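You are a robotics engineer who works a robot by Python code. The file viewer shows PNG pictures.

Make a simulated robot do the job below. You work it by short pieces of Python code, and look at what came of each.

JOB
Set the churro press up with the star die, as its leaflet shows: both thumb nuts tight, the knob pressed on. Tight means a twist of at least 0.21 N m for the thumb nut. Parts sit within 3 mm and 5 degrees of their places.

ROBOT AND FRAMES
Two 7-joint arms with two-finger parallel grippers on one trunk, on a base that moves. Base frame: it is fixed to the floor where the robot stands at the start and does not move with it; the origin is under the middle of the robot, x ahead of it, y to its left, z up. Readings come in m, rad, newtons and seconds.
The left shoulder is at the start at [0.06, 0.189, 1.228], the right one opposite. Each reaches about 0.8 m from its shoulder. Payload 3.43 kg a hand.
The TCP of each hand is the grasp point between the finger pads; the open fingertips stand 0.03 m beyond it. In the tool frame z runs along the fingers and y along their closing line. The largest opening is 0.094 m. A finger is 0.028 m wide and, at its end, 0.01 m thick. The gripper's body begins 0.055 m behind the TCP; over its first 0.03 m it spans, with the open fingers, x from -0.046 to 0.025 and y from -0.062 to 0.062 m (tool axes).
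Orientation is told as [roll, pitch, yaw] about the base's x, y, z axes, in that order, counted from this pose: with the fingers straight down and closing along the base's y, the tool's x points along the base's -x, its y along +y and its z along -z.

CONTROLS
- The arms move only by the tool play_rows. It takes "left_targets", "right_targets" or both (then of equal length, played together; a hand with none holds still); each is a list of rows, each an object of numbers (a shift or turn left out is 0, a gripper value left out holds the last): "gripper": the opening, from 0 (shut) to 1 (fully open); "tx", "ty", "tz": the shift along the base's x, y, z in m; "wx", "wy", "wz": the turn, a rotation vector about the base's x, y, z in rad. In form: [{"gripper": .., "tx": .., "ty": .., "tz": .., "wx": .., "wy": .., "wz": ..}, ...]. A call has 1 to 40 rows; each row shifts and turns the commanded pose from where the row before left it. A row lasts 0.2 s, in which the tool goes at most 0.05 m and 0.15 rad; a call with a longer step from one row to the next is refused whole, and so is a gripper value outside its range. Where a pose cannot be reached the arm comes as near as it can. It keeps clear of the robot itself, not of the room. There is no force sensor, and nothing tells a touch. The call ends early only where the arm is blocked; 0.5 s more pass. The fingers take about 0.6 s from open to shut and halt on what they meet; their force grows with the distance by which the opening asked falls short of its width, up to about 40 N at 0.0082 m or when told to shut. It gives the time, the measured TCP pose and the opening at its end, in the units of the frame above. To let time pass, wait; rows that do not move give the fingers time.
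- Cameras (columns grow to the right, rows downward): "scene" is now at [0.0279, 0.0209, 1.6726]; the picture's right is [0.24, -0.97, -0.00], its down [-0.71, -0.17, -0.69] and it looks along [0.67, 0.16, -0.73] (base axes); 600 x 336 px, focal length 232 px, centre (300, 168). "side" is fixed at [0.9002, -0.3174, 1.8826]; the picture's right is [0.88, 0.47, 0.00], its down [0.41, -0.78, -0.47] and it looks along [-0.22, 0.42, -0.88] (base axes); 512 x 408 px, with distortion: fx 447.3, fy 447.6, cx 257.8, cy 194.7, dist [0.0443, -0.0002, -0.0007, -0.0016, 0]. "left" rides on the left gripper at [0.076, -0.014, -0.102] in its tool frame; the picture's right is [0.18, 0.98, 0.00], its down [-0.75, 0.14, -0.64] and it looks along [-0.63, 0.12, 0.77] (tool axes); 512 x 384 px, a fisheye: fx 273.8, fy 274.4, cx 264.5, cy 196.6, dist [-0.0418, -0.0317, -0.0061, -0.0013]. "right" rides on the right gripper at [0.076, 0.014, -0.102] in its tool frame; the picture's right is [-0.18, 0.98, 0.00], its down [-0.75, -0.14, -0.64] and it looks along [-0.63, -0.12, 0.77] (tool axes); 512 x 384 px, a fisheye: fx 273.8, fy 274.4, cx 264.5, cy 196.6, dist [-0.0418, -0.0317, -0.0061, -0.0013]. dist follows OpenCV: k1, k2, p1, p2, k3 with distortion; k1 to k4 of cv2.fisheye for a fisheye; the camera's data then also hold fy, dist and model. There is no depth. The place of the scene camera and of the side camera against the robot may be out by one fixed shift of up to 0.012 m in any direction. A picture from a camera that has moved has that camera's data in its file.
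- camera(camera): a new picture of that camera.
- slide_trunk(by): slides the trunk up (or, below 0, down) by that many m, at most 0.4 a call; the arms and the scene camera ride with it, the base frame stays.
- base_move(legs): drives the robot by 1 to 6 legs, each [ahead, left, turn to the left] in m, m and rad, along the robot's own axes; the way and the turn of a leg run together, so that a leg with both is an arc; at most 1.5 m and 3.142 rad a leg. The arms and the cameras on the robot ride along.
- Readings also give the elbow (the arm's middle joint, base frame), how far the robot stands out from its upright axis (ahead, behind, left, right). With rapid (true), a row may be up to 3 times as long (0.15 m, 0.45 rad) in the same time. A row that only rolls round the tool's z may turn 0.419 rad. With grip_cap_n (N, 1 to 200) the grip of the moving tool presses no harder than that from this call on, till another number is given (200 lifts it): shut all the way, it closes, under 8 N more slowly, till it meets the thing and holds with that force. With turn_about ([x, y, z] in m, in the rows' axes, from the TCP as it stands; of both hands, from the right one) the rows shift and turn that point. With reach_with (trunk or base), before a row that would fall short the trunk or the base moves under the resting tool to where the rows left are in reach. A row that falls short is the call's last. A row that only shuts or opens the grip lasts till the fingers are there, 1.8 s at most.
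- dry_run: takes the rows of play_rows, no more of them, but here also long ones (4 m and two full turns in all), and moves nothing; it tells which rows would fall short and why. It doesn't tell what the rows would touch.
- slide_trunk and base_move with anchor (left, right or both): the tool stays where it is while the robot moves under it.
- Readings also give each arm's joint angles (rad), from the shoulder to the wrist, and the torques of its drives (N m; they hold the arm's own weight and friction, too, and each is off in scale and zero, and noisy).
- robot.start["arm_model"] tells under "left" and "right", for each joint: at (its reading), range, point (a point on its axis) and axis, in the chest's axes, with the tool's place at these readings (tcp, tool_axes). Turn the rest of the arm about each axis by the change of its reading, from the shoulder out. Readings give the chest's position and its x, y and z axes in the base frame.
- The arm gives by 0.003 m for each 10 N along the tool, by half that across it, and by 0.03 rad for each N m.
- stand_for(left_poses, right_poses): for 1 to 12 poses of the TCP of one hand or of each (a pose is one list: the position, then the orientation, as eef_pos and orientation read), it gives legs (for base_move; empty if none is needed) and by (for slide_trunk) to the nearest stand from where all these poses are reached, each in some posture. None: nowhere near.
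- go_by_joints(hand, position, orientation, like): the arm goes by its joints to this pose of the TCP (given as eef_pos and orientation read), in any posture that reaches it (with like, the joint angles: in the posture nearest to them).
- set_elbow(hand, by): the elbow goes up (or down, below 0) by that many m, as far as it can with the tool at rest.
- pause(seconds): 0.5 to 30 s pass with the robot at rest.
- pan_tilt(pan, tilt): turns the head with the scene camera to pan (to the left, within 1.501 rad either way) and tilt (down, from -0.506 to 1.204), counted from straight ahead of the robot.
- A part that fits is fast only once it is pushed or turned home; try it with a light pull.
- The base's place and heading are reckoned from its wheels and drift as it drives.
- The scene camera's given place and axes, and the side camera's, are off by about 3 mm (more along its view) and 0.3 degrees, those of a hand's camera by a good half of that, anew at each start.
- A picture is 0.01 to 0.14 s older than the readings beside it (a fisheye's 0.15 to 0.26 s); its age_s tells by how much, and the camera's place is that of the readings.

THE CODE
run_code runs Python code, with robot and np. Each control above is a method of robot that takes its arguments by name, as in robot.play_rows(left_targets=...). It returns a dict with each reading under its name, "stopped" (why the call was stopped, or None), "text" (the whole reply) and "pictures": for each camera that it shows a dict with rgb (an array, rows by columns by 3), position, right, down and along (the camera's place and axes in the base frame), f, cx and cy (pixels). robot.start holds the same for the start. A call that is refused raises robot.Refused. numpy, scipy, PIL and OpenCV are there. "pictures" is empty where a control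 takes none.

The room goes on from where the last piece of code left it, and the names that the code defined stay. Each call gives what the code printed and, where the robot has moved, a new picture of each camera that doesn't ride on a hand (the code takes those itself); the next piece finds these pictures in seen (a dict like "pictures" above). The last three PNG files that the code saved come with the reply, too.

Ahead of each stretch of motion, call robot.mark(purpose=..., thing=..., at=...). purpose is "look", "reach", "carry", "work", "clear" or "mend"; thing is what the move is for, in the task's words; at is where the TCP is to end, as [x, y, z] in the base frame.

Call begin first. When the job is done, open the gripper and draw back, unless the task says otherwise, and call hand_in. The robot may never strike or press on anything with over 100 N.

Request:
begin()

```text
The code runs in /workdir/runs/start0.
time_s: 0.0
left_eef_pos: [0.3879, 0.1433, 1.0717]
left_orientation: [0.002, 0.001, 0.0]
left_finger_gap: 0.0939
left_joint angles: [-0.138, 0.257, 0.358, 1.983, 0.0, 0.545, 0.14]
left_joint torques: [-0.12, -9.2, -7.32, -3.48, -0.02, -0.03, -0.03]
left_elbow: [0.2182, 0.168, 1.4917]
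right_eef_pos: [0.3247, -0.1331, 1.0384]
right_orientation: [0.001, 0.002, -0.001]
right_finger_gap: 0.0939
right_joint angles: [-0.211, 0.192, 0.449, 2.19, 0.0, 0.312, 0.211]
right_joint torques: [-0.19, -7.6, -10.29, -3.13, -0.05, 0.0, 0.0]
right_elbow: [0.2093, -0.1553, 1.4919]
trunk travel left (down, up): [-0.8, 0.19]
robot x, y, heading: [0.0019, -0.0008, 0.001]
stands out: [0.435, 0.23, 0.263, 0.267]
chest position: [0.0017, 0.0005, 1.227]
chest axes: [[1.0, 0.0, -0.0012], [0.0, 1.0, 0.0], [0.0012, 0.0, 1.0]]
head pan, tilt: [0.237, 0.812]
at 0 s; pictures: scene, side
```

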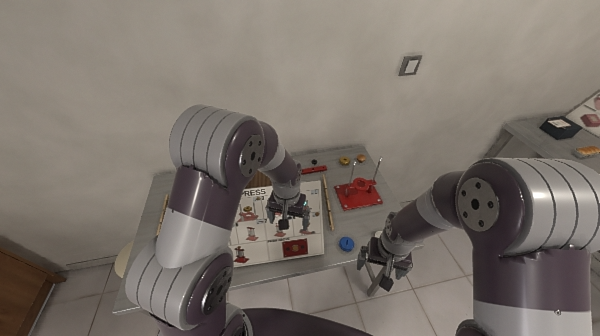

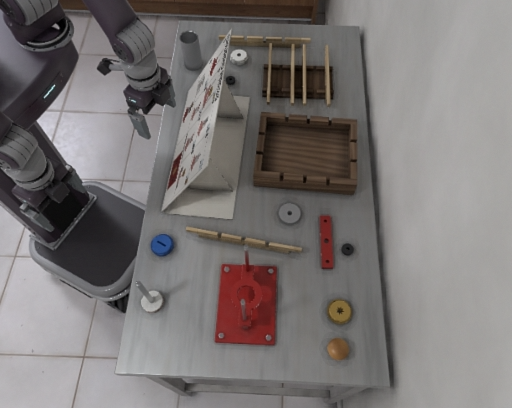

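```python
import numpy as np, cv2
from PIL import Image
print(robot.start.keys())
def save(p,name,s=2,crop=None):
    im=p['rgb']
    if crop: im=im[crop[1]:crop[3],crop[0]:crop[2]]
    Image.fromarray(im).resize((int(im.shape[1]*s),int(im.shape[0]*s)),Image.LANCZOS).save(name)
P0={}
for c in ['scene','side','left','right']:
    r=robot.camera(camera=c); P0[c]=r['pictures'][c]
    print(c,{k:v for k,v in P0[c].items() if k!='rgb'})
save(P0['side'],'side.png',3)
save(P0['left'],'left.png',2)
save(P0['right'],'right.png',2)
print(robot.start['arm_model'])
```

```text
dict_keys(['stopped', 'text', 'time_s', 'left_eef_pos', 'left_orientation', 'left_finger_gap', 'left_joint angles', 'left_joint torques', 'left_elbow', 'right_eef_pos', 'right_orientation', 'right_finger_gap', 'right_joint angles', 'right_joint torques', 'right_elbow', 'trunk travel left (down, up)', 'robot x, y, heading', 'stands out', 'chest position', 'chest axes', 'head pan, tilt', 'pictures', 'arm_model'])
scene {'position': array([0.0279, 0.0209, 1.6726]), 'right': array([ 2.357e-01, -9.718e-01, -2.000e-04]), 'down': array([-0.7056, -0.1709, -0.6877]), 'along': array([ 0.6682,  0.1622, -0.726 ]), 'f': 231.7, 'cx': 300.0, 'cy': 168.0, 'age_s': 0.115}
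side {'position': array([ 0.9002, -0.3174,  1.8826]), 'right': array([0.8828, 0.4697, 0.    ]), 'down': array([ 0.414 , -0.7782, -0.4723]), 'along': array([-0.2218,  0.4169, -0.8815]), 'f': 447.3, 'cx': 257.8, 'cy': 194.7, 'fy': 447.6, 'dist': array([ 0.0443, -0.0002, -0.0007, -0.0016,  0.    ]), 'model': 'radial', 'age_s': 0.121}
left {'position': array([0.3122, 0.1297, 1.1743]), 'right': array([-0.1857,  0.9826,  0.0011]), 'down': array([0.7548, 0.142 , 0.6404]), 'along': array([ 0.6291,  0.1197, -0.7681]), 'f': 273.8, 'cx': 264.5, 'cy': 196.6, 'fy': 274.4, 'dist': array([-0.0418, -0.0317, -0.0061, -0.0013]), 'model': 'fisheye', 'age_s': 0.176}
right {'position': array([ 0.2486, -0.1176,  1.1409]), 'right': array([0.1835, 0.983 , 0.    ]), 'down': array([ 0.7553, -0.141 ,  0.64  ]), 'along': array([ 0.6292, -0.1175, -0.7683]), 'f': 273.8, 'cx': 264.5, 'cy': 196.6, 'fy': 274.4, 'dist': array([-0.0418, -0.0317, -0.0061, -0.0013]), 'model': 'fisheye', 'age_s': 0.253}
{'left': {'at': [-0.13858, 0.25726, 0.35744, 1.982, -0.00017, 0.54472, 0.13875], 'range': [[-2.25147, 2.25147], [-0.31416, 2.70526], [-0.45379, 1.65806], [0.03491, 2.56563], [-2.86234, 2.86234], [-2.00713, 0.95993], [-3.00197, 3.00197]], 'point': [[0.0586, 0.1888, -0.0995], [0.0585, 0.1888, 0.0005], [0.0983, 0.1832, 0.1541], [0.2169, 0.1666, 0.2639], [0.2908, 0.1563, 0.208], [0.3854, 0.1431, 0.0508], [0.3855, 0.1432, -0.0192]], 'axis': [[-0.0012, 0.0, 1.0], [0.1382, 0.9904, 0.0002], [0.1382, 0.9904, 0.0002], [0.1382, 0.9904, 0.0002], [-0.5145, 0.0716, 0.8545], [0.1383, 0.9904, 0.0003], [-0.0014, -0.0001, 1.0]], 'slides': [False, False, False, False, False, False, False], 'tcp': [0.3857, 0.1432, -0.1542], 'tool_axes': [[-1.0, 0.0, -0.0014], [0.0, 1.0, 0.0001], [0.0014, 0.0001, -1.0]]}, 'right': {'at': [-0.21118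, 0.19129, 0.44785, 2.19039, -0.00017, 0.31172, 0.21136], 'range': [[-2.25147, 2.25147], [-0.31416, 2.70526], [-0.45379, 1.65806], [0.03491, 2.56563], [-2.86234, 2.86234], [-2.00713, 0.95993], [-3.00197, 3.00197]], 'point': [[0.0586, -0.1889, -0.0995], [0.0585, -0.1889, 0.0005], [0.0878, -0.1826, 0.1564], [0.2075, -0.1569, 0.2632], [0.2658, -0.1444, 0.1916], [0.3213, -0.1325, 0.0166], [0.3214, -0.1325, -0.0534]], 'axis': [[0.0012, 0.0, -1.0], [-0.2097, 0.9778, -0.0002], [-0.2097, 0.9778, -0.0002], [-0.2097, 0.9778, -0.0002], [0.3014, 0.0644, -0.9513], [-0.2099, 0.9777, -0.0003], [0.0015, 0.0, -1.0]], 'slides': [False, False, False, False, False, False, False], 'tcp': [0.3216, -0.1325, -0.1884], 'tool_axes': [[-1.0, -0.0001, -0.0015], [-0.0001, 1.0, 0.0], [0.0015, 0.0, -1.0]]}}
at 0 s; pictures: side.png, left.png, right.png
```

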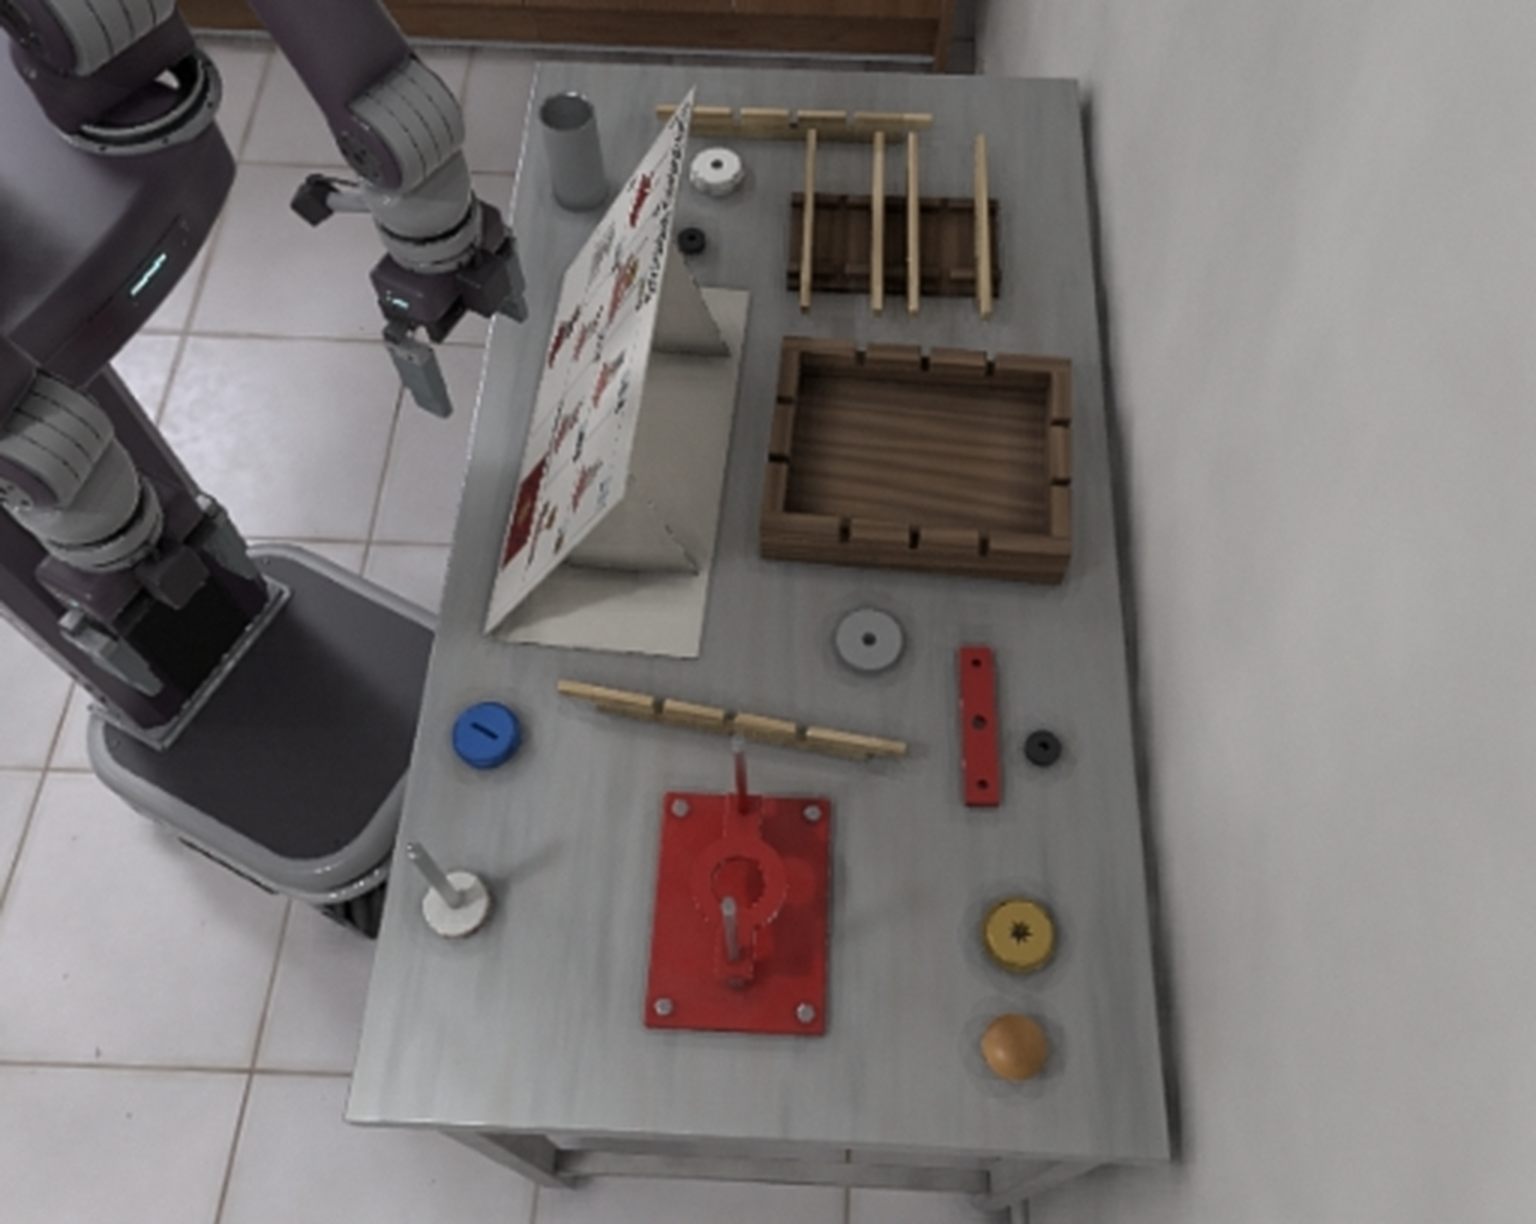

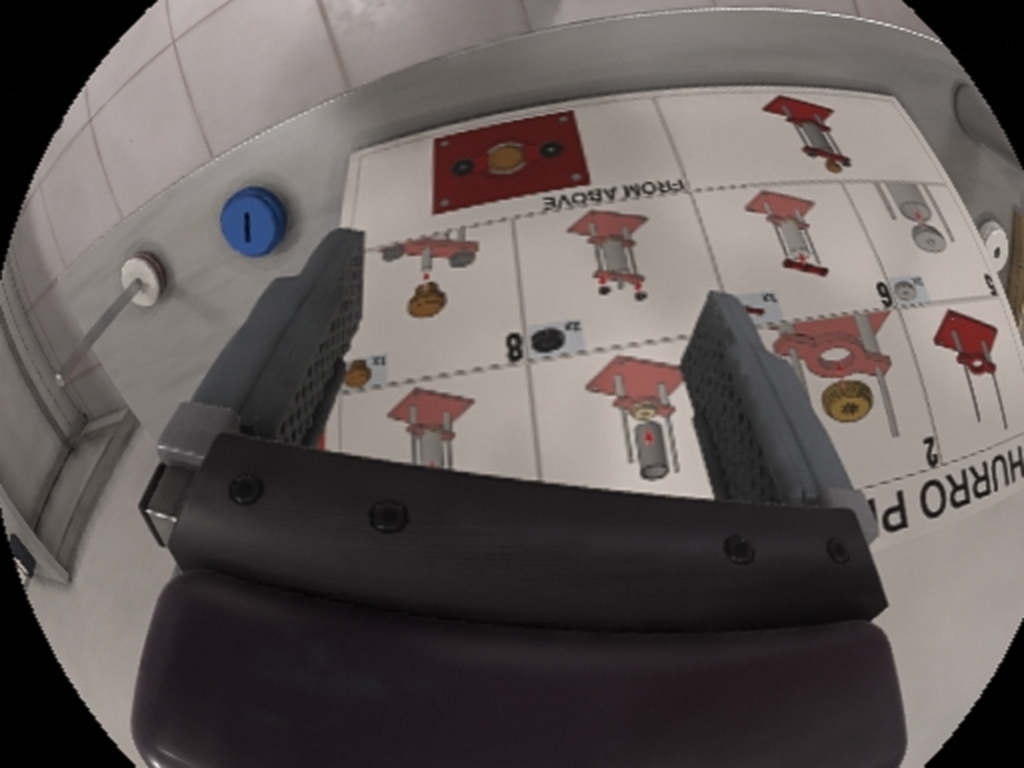

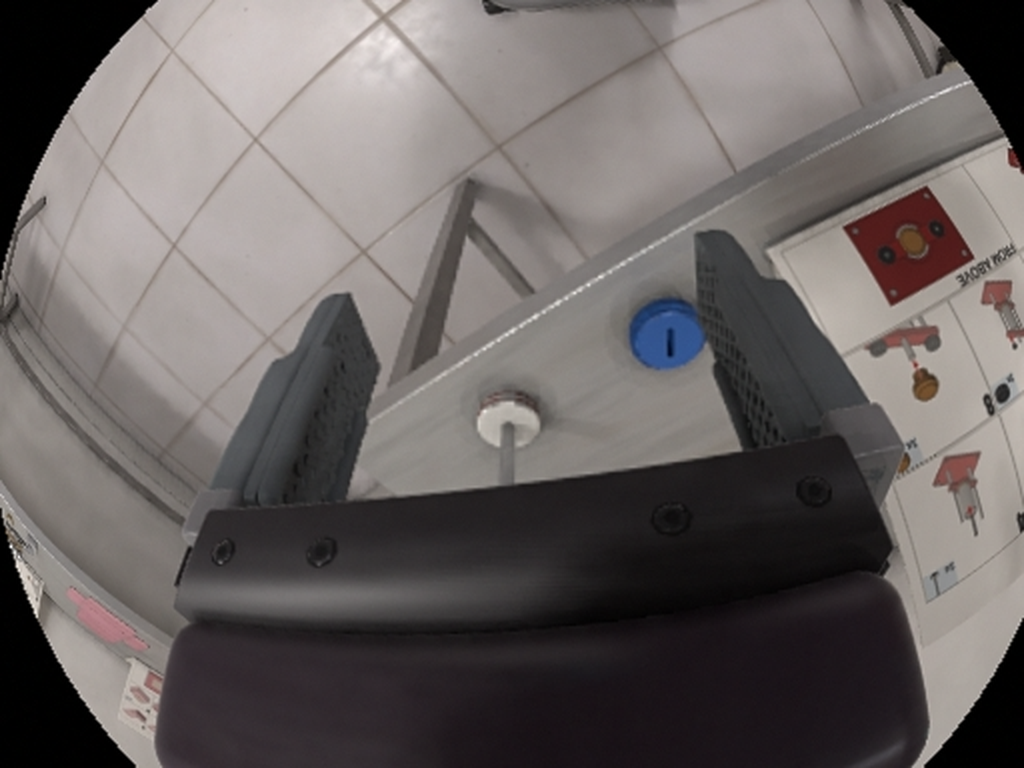

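```python
def K(p): return np.array([[p['f'],0,p['cx']],[0,p.get('fy',p['f']),p['cy']],[0,0,1.]])
def Rm(p):
    R=np.array([p['right'],p['down'],p['along']],float)
    u,s,vt=np.linalg.svd(R); return u@vt
def proj(p,X):
    X=np.asarray(X,float); sh=X.shape[:-1]
    c=(X.reshape(-1,3)-p['position'])@Rm(p).T
    m=p.get('model')
    if m=='fisheye':
        r=np.hypot(c[:,0],c[:,1])+1e-12; th=np.arctan2(r,c[:,2]); k=p['dist']
        td=th*(1+k[0]*th**2+k[1]*th**4+k[2]*th**6+k[3]*th**8)
        td=np.where(th>1.35,10,td)
        x=c[:,0]/r*td; y=c[:,1]/r*td
    else:
        x=c[:,0]/c[:,2]; y=c[:,1]/c[:,2]
        if m=='radial':
            k1,k2,p1,p2,k3=p['dist']; r2=x*x+y*y; f=1+k1*r2+k2*r2**2+k3*r2**3
            x,y=x*f+2*p1*x*y+p2*(r2+2*x*x), y*f+p1*(r2+2*y*y)+2*p2*x*y
    return np.stack([x*p['f']+p['cx'],y*p.get('fy',p['f'])+p['cy']],-1).reshape(*sh,2)
def ray(p,uv):
    uv=np.array(uv,float).reshape(-1,1,2); m=p.get('model')
    if m=='fisheye':
        xd=(uv[:,0,0]-p['cx'])/p['f']; yd=(uv[:,0,1]-p['cy'])/p['fy']; td=np.hypot(xd,yd)+1e-12; k=p['dist']
        ths=np.linspace(0,1.35,5000); tds=ths*(1+k[0]*ths**2+k[1]*ths**4+k[2]*ths**6+k[3]*ths**8)
        th=np.interp(td,tds,ths)
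        c=np.stack([np.sin(th)*xd/td,np.sin(th)*yd/td,np.cos(th)],-1)
    else:
        n=cv2.undistortPoints(uv,K(p),np.array(p['dist']) if m=='radial' else None)[:,0]
        c=np.c_[n,np.ones(len(n))]; c/=np.linalg.norm(c,axis=1)[:,None]
    d=c@Rm(p)
    return d[0] if len(d)==1 else d
def onz(p,uv,z):
    d=np.atleast_2d(ray(p,uv)); t=(z-p['position'][2])/d[:,2]
    o=p['position']+d*t[:,None]
    return o[0] if len(o)==1 else o
def tri(obs):
    A=np.zeros((3,3));b=np.zeros(3)
    for p,uv in obs:
        d=ray(p,uv); M=np.eye(3)-np.outer(d,d); A+=M; b+=M@p['position']
    X=np.linalg.solve(A,b)
    return X,[np.round(proj(p,X)-uv,1) for p,uv in obs]
def look(p,target,fov=0.5,n=900,up=(0,0,1),name=None,asp=1.0):
    a=np.array(target,float)-p['position']; a/=np.linalg.norm(a)
    r=np.cross(a,up); r/=np.linalg.norm(r); d=np.cross(a,r)
    f=n/2/np.tan(fov/2); h=int(n*asp)
    v={'position':p['position'],'right':r,'down':d,'along':a,'f':f,'cx':n/2,'cy':h/2}
    xx,yy=np.meshgrid((np.arange(n)-n/2)/f,(np.arange(h)-h/2)/f)
    X=p['position']+a+xx[...,None]*r+yy[...,None]*d
    uv=proj(p,X).astype(np.float32)
    v['rgb']=cv2.remap(p['rgb'],uv[...,0],uv[...,1],cv2.INTER_CUBIC)
    if name: Image.fromarray(v['rgb']).save(name)
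    return v
S,L,R_,SC=P0['side'],P0['left'],P0['right'],P0['scene']
print('blue',tri([(S,(484/3-.33,731/3-.33)),(L,(247/2-.25,226/2-.25)),(R_,(670/2-.25,342/2-.25))]))
print('blue',tri([(L,(247/2-.25,226/2-.25)),(R_,(670/2-.25,342/2-.25))]))
print('plunger tip',tri([(S,(413/3-.33,850/3-.33)),(L,(61/2-.25,379/2-.25))]))
print('plunger base',tri([(S,(455/3-.33,902/3-.33)),(L,(138/2-.25,283/2-.25)),(R_,(508/2-.25,427/2-.25))]))
print('leaf corner',tri([(S,(486/3-.33,632/3-.33)),(L,(352/2-.25,153/2-.25)),(R_,(768/2-.25,250/2-.25))]))
save(SC,'scene.png',6,(200,130,400,290))
v=look(L,L['position']+ray(L,(320,130)),1.7,1600,up=(1,0,1),name='leaf.png',asp=0.8)
v=look(R_,R_['position']+ray(R_,(470,210)),1.0,1000,up=(1,0,1),name='leaf2.png')
```

```text
blue (array([ 0.4810647 , -0.05603589,  0.82033346]), [array([-0.7,  0.6]), array([0.2, 1. ]), array([ 0.9, -0.6])])
blue (array([ 0.4806959 , -0.05719192,  0.82010203]), [array([-0.3,  0.7]), array([ 0.1, -0.8])])
plunger tip (array([ 0.54180626, -0.18587503,  0.95648343]), [array([-0.1,  0. ]), array([0.1, 0.1])])
plunger base (array([ 0.54203717, -0.18782935,  0.81946594]), [array([-0.9,  0.7]), array([-0.1,  0.7]), array([ 1.3, -0.6])])
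leaf corner (array([0.42333478, 0.02545491, 0.80527943]), [array([-1.2,  1. ]), array([1.1, 1.3]), array([ 1.4, -0.3])])
at 0 s; pictures: scene.png, leaf.png, leaf2.png
```

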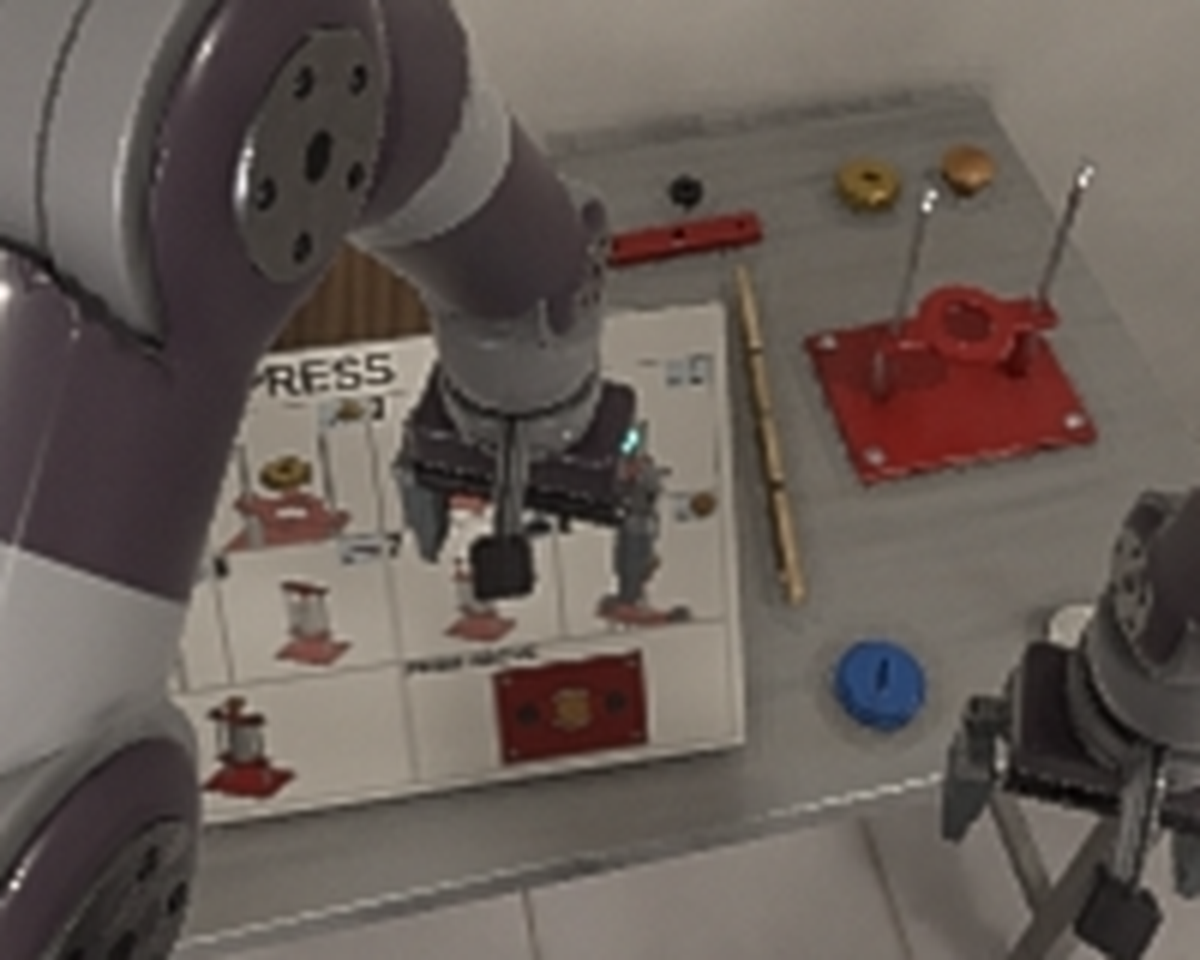

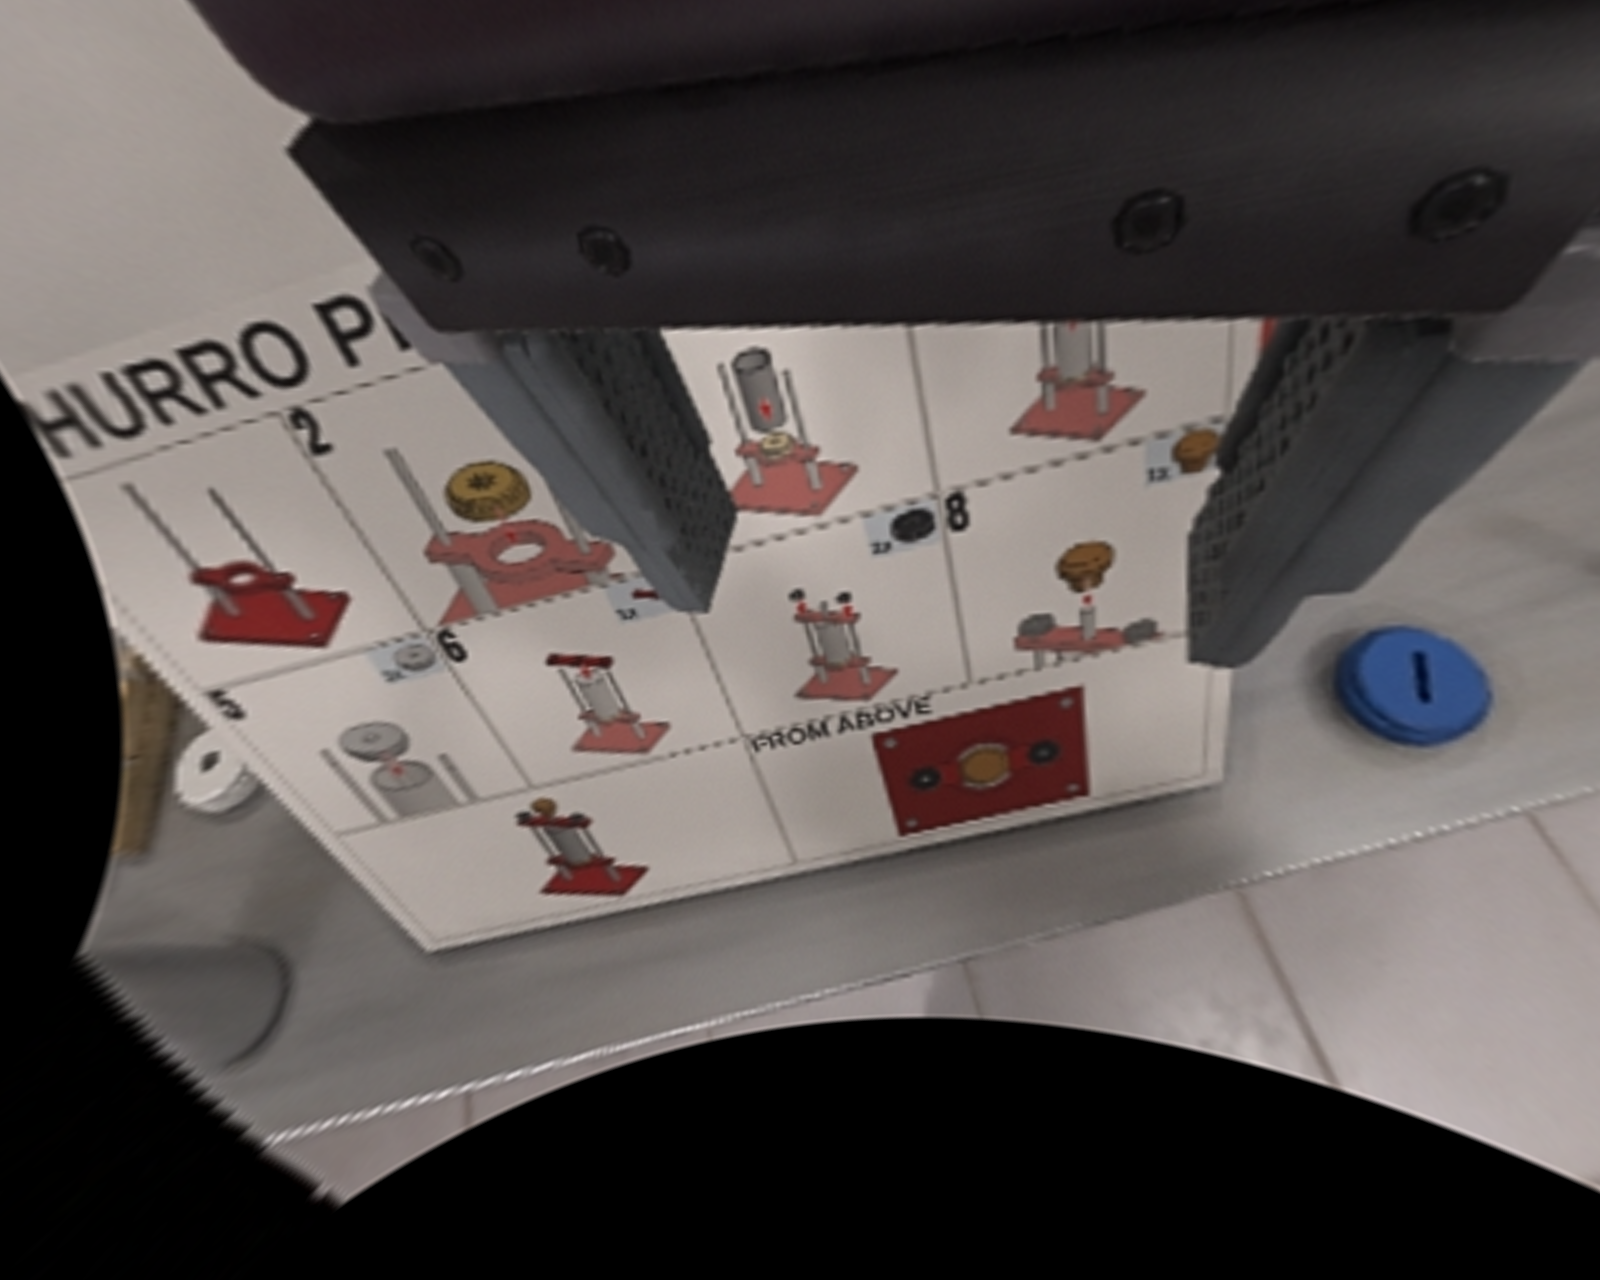

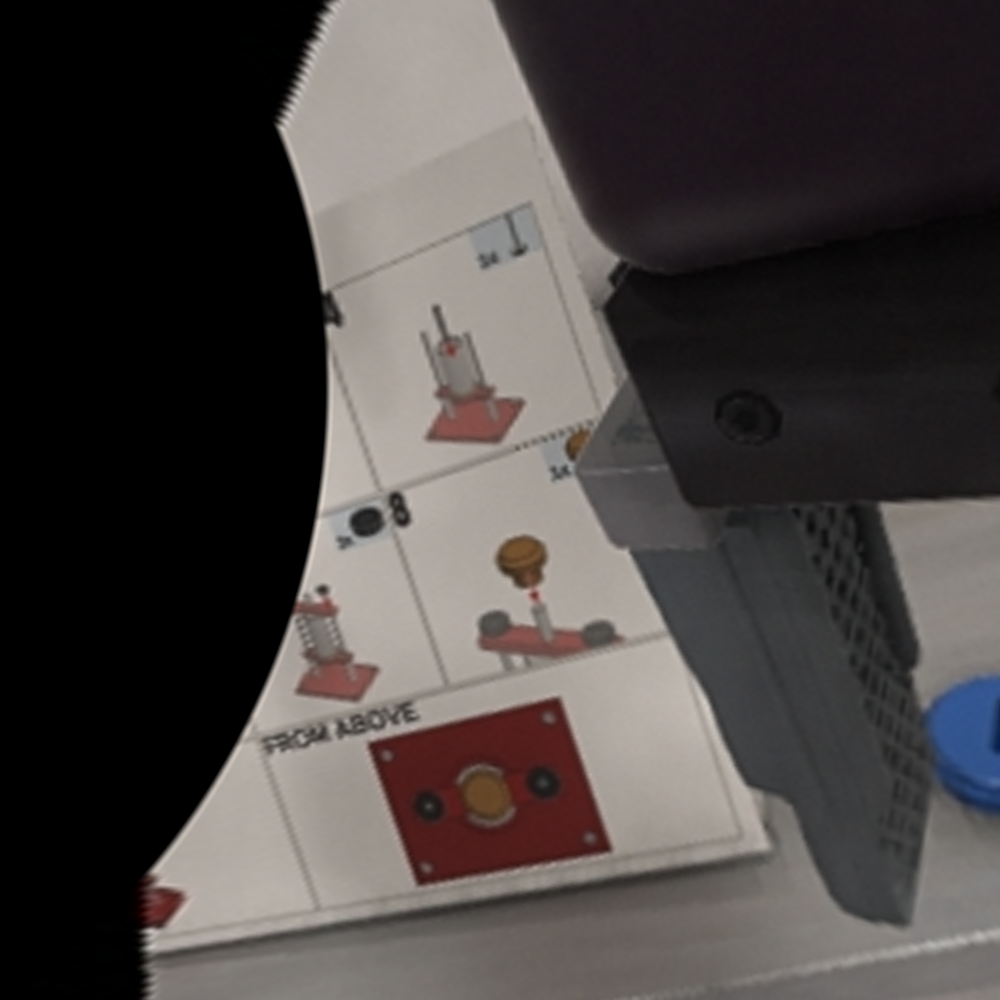

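```python
def tile(vs,name,cols=3):
    h=max(v['rgb'].shape[0] for v in vs); w=max(v['rgb'].shape[1] for v in vs)
    rows=(len(vs)+cols-1)//cols
    im=np.zeros((h*rows,w*cols,3),np.uint8)
    for i,v in enumerate(vs):
        a=v['rgb']; im[(i//cols)*h:(i//cols)*h+a.shape[0],(i%cols)*w:(i%cols)*w+a.shape[1]]=a
    Image.fromarray(im).save(name)
def lk(p,uv,fov,n=500,up=(0,0,1)): return look(p,p['position']+ray(p,uv),fov,n,up=up)
u=(1,0,1)
tile([lk(L,(420,190),.35,up=u),lk(L,(320,205),.35,up=u),lk(L,(458,120),.3,up=u),lk(L,(398,118),.3,up=u),lk(L,(305,128),.3,up=u),lk(L,(213,135),.3,up=u),lk(L,(403,66),.25,up=u),lk(L,(255,80),.35,up=u),lk(R_,(480,248),.25,up=u)],'panels.png')
tile([lk(S,(246,300),.28,600),lk(S,(338,330),.17,600),lk(S,(320,230),.24,600),lk(S,(155,275),.22,600),lk(S,(215,58),.22,600),lk(SC,(360,185),.32,600)],'parts.png')
```

```text
at 0 s; pictures: panels.png, parts.png
```

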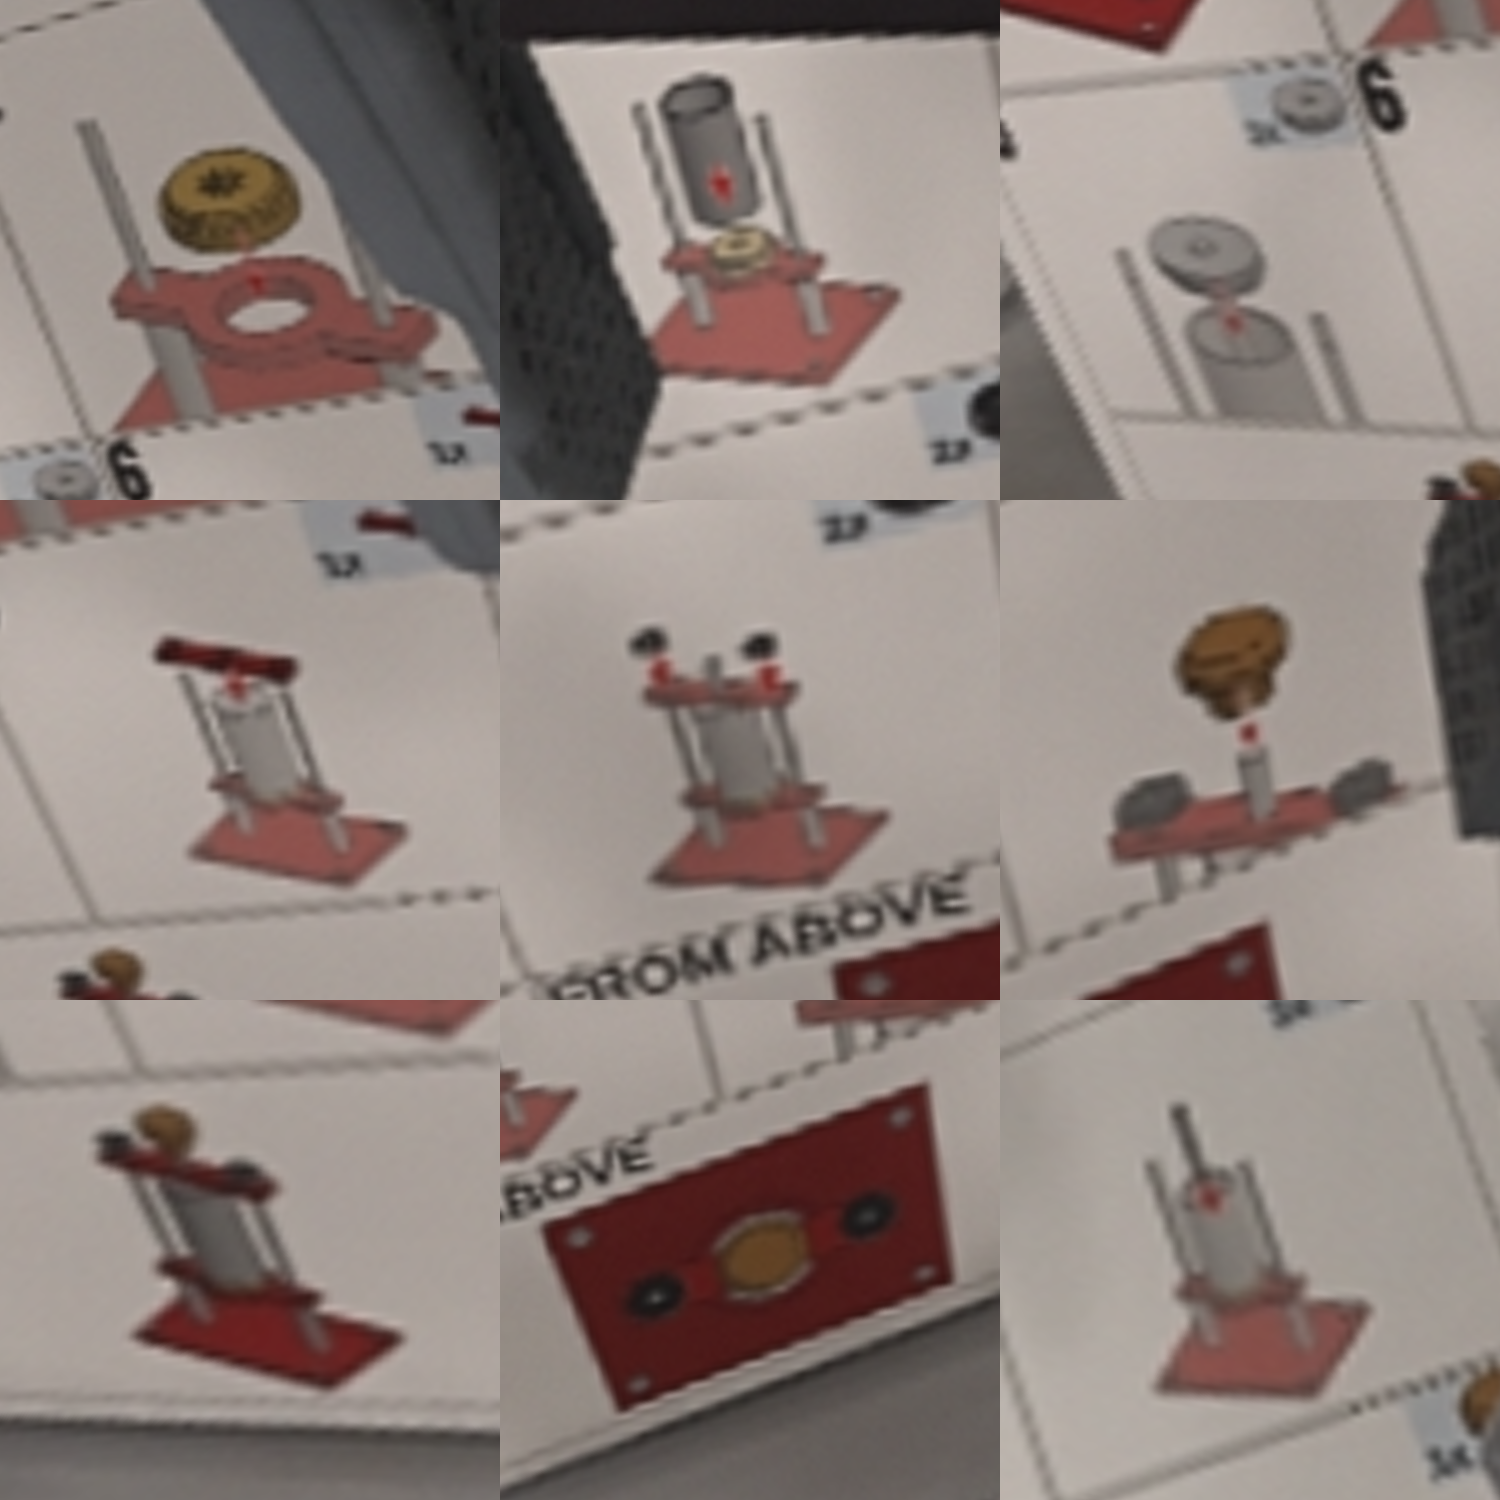

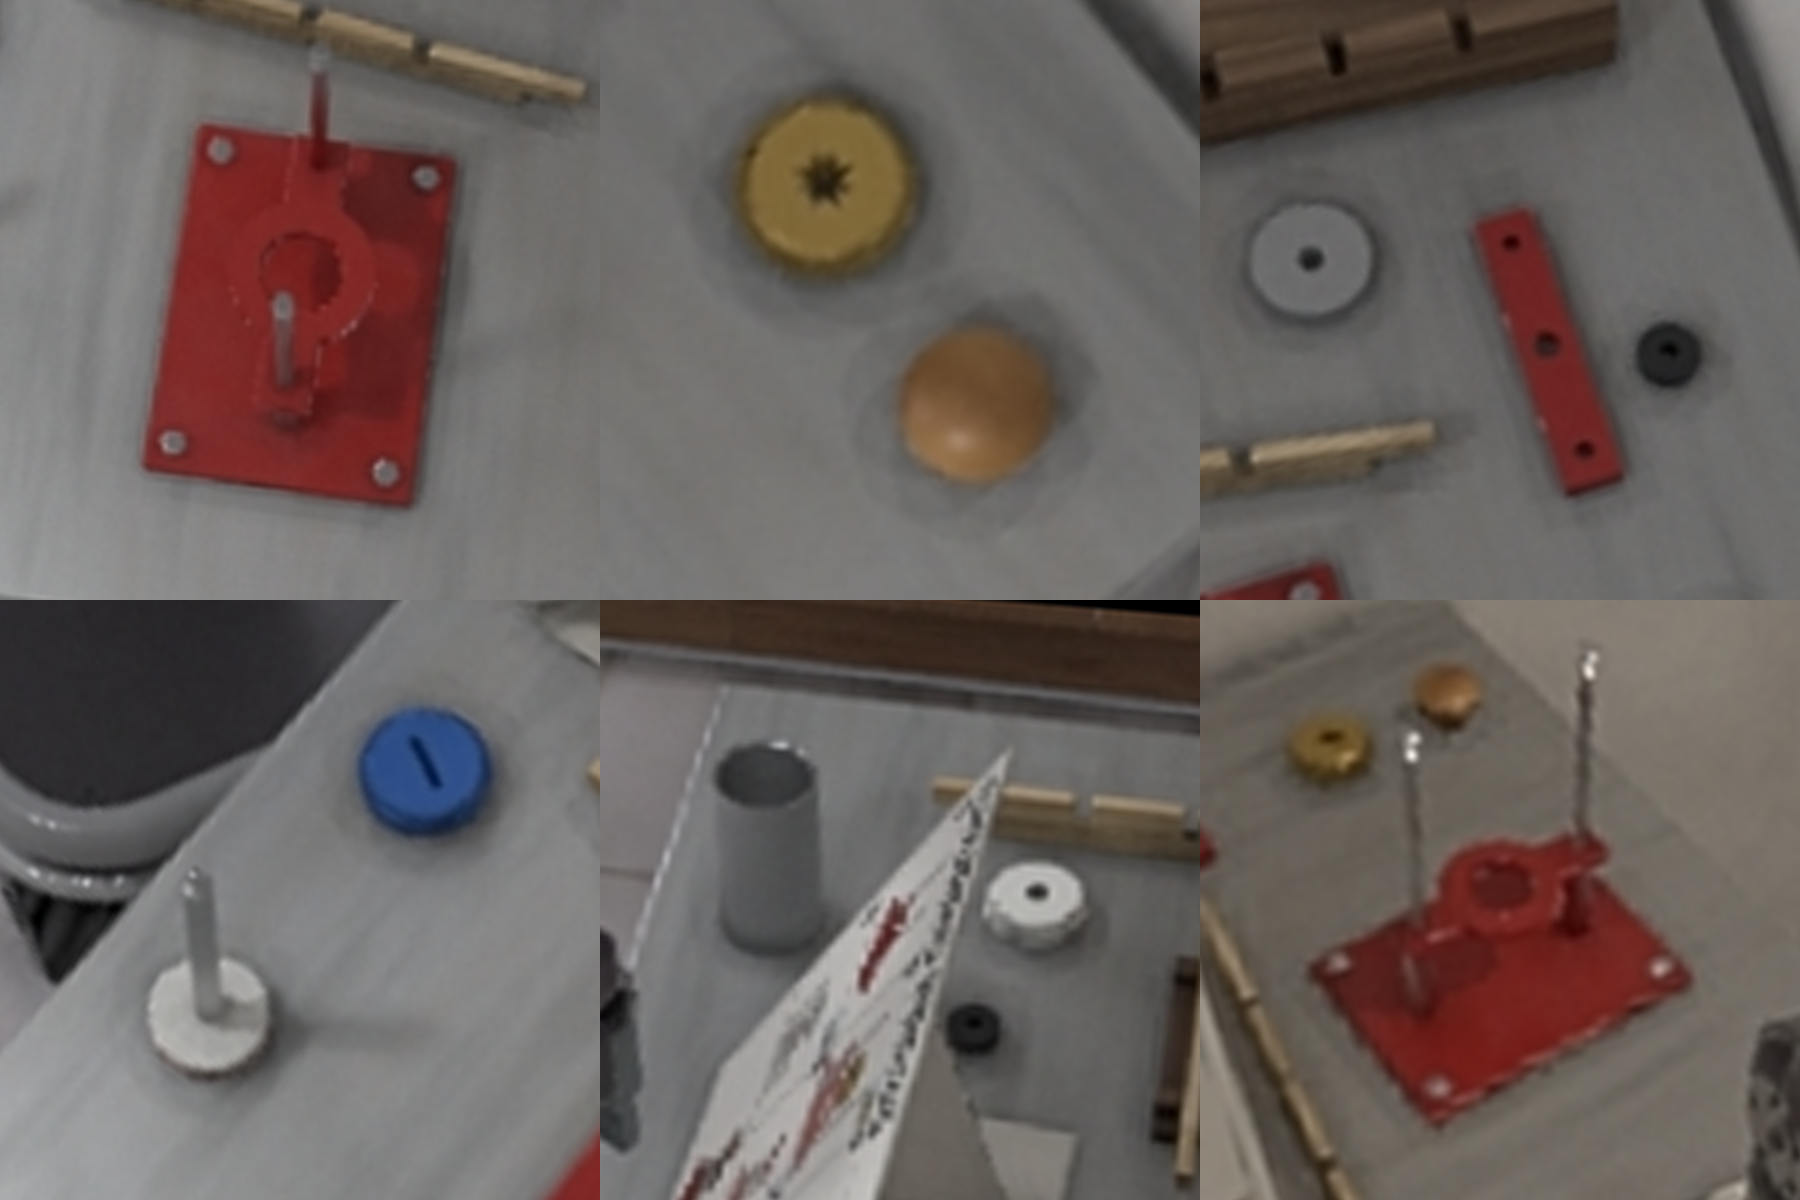

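```python
np.set_printoptions(precision=4,suppress=True,linewidth=160)
vS=lk(S,(246,300),.28,600); vC=lk(SC,(360,185),.32,600)
def t2(n,a,b):
    X,r=tri([(vS,a),(vC,(b[0]-1200,b[1]-600))]); print(n,X,r); return X
t2('rodL',(318,55),(1412,738)); t2('rodR',(282,300),(1590,658))
t2('b1',(220,149),(1438,1086));t2('b2',(426,177),(1338,962));t2('b3',(173,441),(1661,968))
t2('ring',(301,272),(1502,884))
v2=lk(S,(338,330),.17,600)
print('die',tri([(v2,(225,180)),(vC,(130,137))]))
print('knob',tri([(v2,(377,404)),(vC,(248,88))]))
zt=0.80
s3=lambda u,v:(u/3-.333,v/3-.333)
for n,uv,z in [('tab',(347,1117),zt),('tab',(1168,1158),zt),('tab',(1078,78),zt),('tab',(537,62),zt),('cap',(868,638),.815),('bar1',(976,662),.812),('bar0',(979,721),.812),('bar2',(982,784),.812),('nutR',(1043,745),.812),('nutL',(692,238),.812),('white',(717,163),.82),('barrelbot',(580,190),zt),('barreltop',(567,110),.91),('div',(560,688),.85),('div',(905,748),.85),('box',(765,530),.85),('box',(1068,555),.85),('box',(783,340),.85),('leafbase',(697,657),zt),('leafbase',(750,292),zt),('divL',(657,112),.85),('divL',(932,120),.85),('rack',(805,308),.86),('rack',(812,130),.86)]:
    print(n,onz(S,s3(*uv),z))
sc=lambda u,v:(200+(u+.5)/6-.5,130+(v+.5)/6-.5)
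print('leaftop R',tri([(S,s3(625,497)),(SC,sc(722,303))]))
print('div near',tri([(S,s3(560,686)),(SC,sc(797,592))]))
print('div far',tri([(S,s3(905,747)),(SC,sc(740,268))]))
print('nutR',tri([(S,s3(1043,745)),(SC,sc(686,187))]))
print('bar',tri([(S,s3(979,721)),(SC,sc(680,234))]))
print('tabcorner',tri([(S,s3(1168,1158)),(SC,sc(985,95))]))
print('blue',tri([(S,s3(484,731)),(SC,sc(882,675))]))
print('leafcorner',tri([(S,s3(486,632)),(SC,sc(744,742))]))
print('white',tri([(S,s3(717,163)),(L,(497,119))]))
print('leaftop L',onz(S,s3(694,88),1.07))
```

```text
rodL [ 0.716  -0.033   1.0189] [array([-8.1,  6.8]), array([-8.6, -2.6])]
rodR [ 0.7636 -0.1332  1.0182] [array([-9.6,  7.3]), array([-9.3, -2.3])]
b1 [ 0.6555 -0.0333  0.7999] [array([-6.2,  4.9]), array([-7.1, -1.9])]
b2 [0.7562 0.0148 0.8   ] [array([-5.7,  4.8]), array([-6.2, -1.8])]
b3 [ 0.7242 -0.1785  0.7974] [array([-7.1,  5.1]), array([-7.3, -1.5])]
ring [ 0.7408 -0.0833  0.8717] [array([-6.9,  5.4]), array([-7.2, -1.9])]
die (array([0.948 , 0.0025, 0.8065]), [array([-1.1, 13.6]), array([-6.2, -2. ])])
knob (array([ 0.978 , -0.0814,  0.8127]), [array([-1.5, 15.1]), array([-6.6, -2. ])])
tab [ 0.5579 -0.3536  0.8   ]
tab [ 1.1104 -0.0924  0.8   ]
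tab [0.626  0.9329 0.8   ]
tab [0.0701 0.6658 0.8   ]
cap [0.7295 0.1796 0.815 ]
bar1 [0.823  0.2045 0.812 ]
bar0 [0.8479 0.1547 0.812 ]
bar2 [0.8731 0.1039 0.812 ]
nutR [0.9047 0.1602 0.812 ]
nutL [0.3615 0.5119 0.812 ]
white [0.3373 0.6099 0.82  ]
barrelbot [0.2157 0.5229 0.8   ]
barreltop [0.2174 0.5227 0.91  ]
div [0.5278 0.0005 0.85  ]
div [0.8059 0.0877 0.85  ]
box [0.6068 0.2163 0.85  ]
box [0.855  0.3193 0.85  ]
box [0.5217 0.4118 0.85  ]
leafbase [0.6011 0.0983 0.8   ]
leafbase [0.4443 0.486  0.8   ]
divL [0.2611 0.6176 0.85  ]
divL [0.5252 0.7451 0.85  ]
rack [0.5261 0.4491 0.86  ]
rack [0.4237 0.6628 0.86  ]
leaftop R (array([0.5609, 0.0825, 1.053 ]), [array([-1.6,  1.8]), array([-1.2, -0.9])])
div near (array([0.5159, 0.0071, 0.8224]), [array([-1. ,  0.9]), array([-0.8, -0.5])])
div far (array([0.8015, 0.0958, 0.8191]), [array([-1.2,  1.4]), array([-0.8, -0.6])])
nutR (array([0.9035, 0.1606, 0.8   ]), [array([-1.2,  1.4]), array([-0.7, -0.5])])
bar (array([0.846 , 0.1547, 0.7999]), [array([-1.3,  1.5]), array([-0.8, -0.6])])
tabcorner (array([ 1.1116, -0.094 ,  0.7844]), [array([-1.5,  1.7]), array([-0.7, -0.5])])
blue (array([ 0.4764, -0.0553,  0.81  ]), [array([-1.3,  1.1]), array([-0.9, -0.6])])
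leafcorner (array([0.4182, 0.0269, 0.7949]), [array([-1.8,  1.5]), array([-1.3, -0.9])])
white (array([0.3233, 0.6329, 0.7937]), [array([-0., -0.]), array([-0., -0.])])
leaftop L [0.4108 0.4576 1.07  ]
at 0 s; pictures: none, as the robot has not moved
```

```python
a0=np.radians(25.3); U=np.array([np.cos(a0),np.sin(a0),0]); W=np.array([-np.sin(a0),np.cos(a0),0]); Z=np.array([0,0,1.])
def uw(X): X=np.asarray(X); return np.array([X@U,X@W,X[2]])
def xyz(u,w,z): return u*U+w*W+z*Z
def ony(p,uv,y):
    d=ray(p,uv); return p['position']+d*(y-p['position'][1])/d[1]
print('light',ony(S,s3(148,272),0))
for q in [(222,200),(160,300),(110,365),(235,160),(225,665),(215,600),(160,430)]:
    print(q,ony(S,s3(*q),0))
for q in [(250,545),(310,550),(435,615),(100,710),(100,760),(250,865),(330,875),(390,830),(285,590),(165,745)]:
    print(q,[onz(S,s3(*q),z)[:2] for z in (0.2,0.3,0.35)])
print('leg R',uw(onz(R_,(468/2,182/2),0)),uw(onz(S,s3(575,1185),0)),uw(onz(S,s3(995,1215),0)))
print('base front from R', [onz(R_,q,0.25) for q in [(245,6),(290,2),(330,0)]])
print('wall',uw(onz(S,s3(1020,1210),0)),uw(onz(S,s3(972,20),0)))
tile([lk(S,(55,90),.5,800),lk(S,(85,240),.45,800),lk(S,(140,85),.3,800),lk(SC,(385,265),.4,800)],'robot.png',2)
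from scipy.spatial.transform import Rotation as Rot
def ori(yaw,pitch=0,roll=0): return [roll,pitch,yaw]
for name,ps in [('nutR',[list(xyz(.886,-.241,.835))+[0,0,a0]]),('all',[list(xyz(.886,-.241,.835))+[0,0,a0],list(xyz(.849,-.491,.84))+[0,0,a0],list(xyz(.634,-.391,1.1))+[0,0,a0]])]:
    r=robot.stand_for(right_poses=ps); print(name,r['text'])
```

```text
light [0.2956 0.     1.2365]
(222, 200) [0.4042 0.     1.3509]
(160, 300) [0.2897 0.     1.2072]
(110, 365) [0.1713 0.     1.0671]
(235, 160) [0.4305 0.     1.3909]
(225, 665) [-0.0771  0.      0.2826]
(215, 600) [0.0386 0.     0.5694]
(160, 430) [0.1765 0.     0.9867]
(250, 545) [array([-0.2172,  0.1828]), array([-0.1508,  0.1531]), array([-0.1176,  0.1382])]
(310, 550) [array([-0.1373,  0.2162]), array([-0.0756,  0.1844]), array([-0.0448,  0.1686])]
(435, 615) [array([0.0796, 0.2132]), array([0.1284, 0.1817]), array([0.1528, 0.1659])]
(100, 710) [array([-0.2304, -0.1129]), array([-0.1632, -0.1251]), array([-0.1296, -0.1311])]
(100, 760) [array([-0.1822, -0.1676]), array([-0.1178, -0.1765]), array([-0.0857, -0.1809])]
(250, 865) [array([ 0.0791, -0.1895]), array([ 0.1279, -0.1971]), array([ 0.1523, -0.2009])]
(330, 875) [array([ 0.1759, -0.1533]), array([ 0.2189, -0.1631]), array([ 0.2405, -0.168 ])]
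(390, 830) [array([ 0.2078, -0.0703]), array([ 0.2489, -0.085 ]), array([ 0.2695, -0.0923])]
(285, 590) [array([-0.1282,  0.1475]), array([-0.0671,  0.1198]), array([-0.0366,  0.106 ])]
(165, 745) [array([-0.122 , -0.1122]), array([-0.0612, -0.1244]), array([-0.0308, -0.1305])]
leg R [ 0.3887 -0.5297  0.    ] [ 0.4183 -0.5422  0.    ] [ 0.9519 -0.5516  0.    ]
base front from R [array([ 0.2169, -0.1729,  0.25  ]), array([ 0.2269, -0.0336,  0.25  ]), array([0.2288, 0.095 , 0.25  ])]
wall [ 0.9837 -0.5443  0.    ] [0.9707 1.6547 0.    ]
nutR legs: [[0.375, -0.075, 0.0], [0.0, 0.0, 1.047]]
by: 0.0
all legs: [[0.375, -0.075, 0.0], [0.0, 0.0, 1.047]]
by: 0.0
at 0 s; pictures: scene, side, robot.png
```

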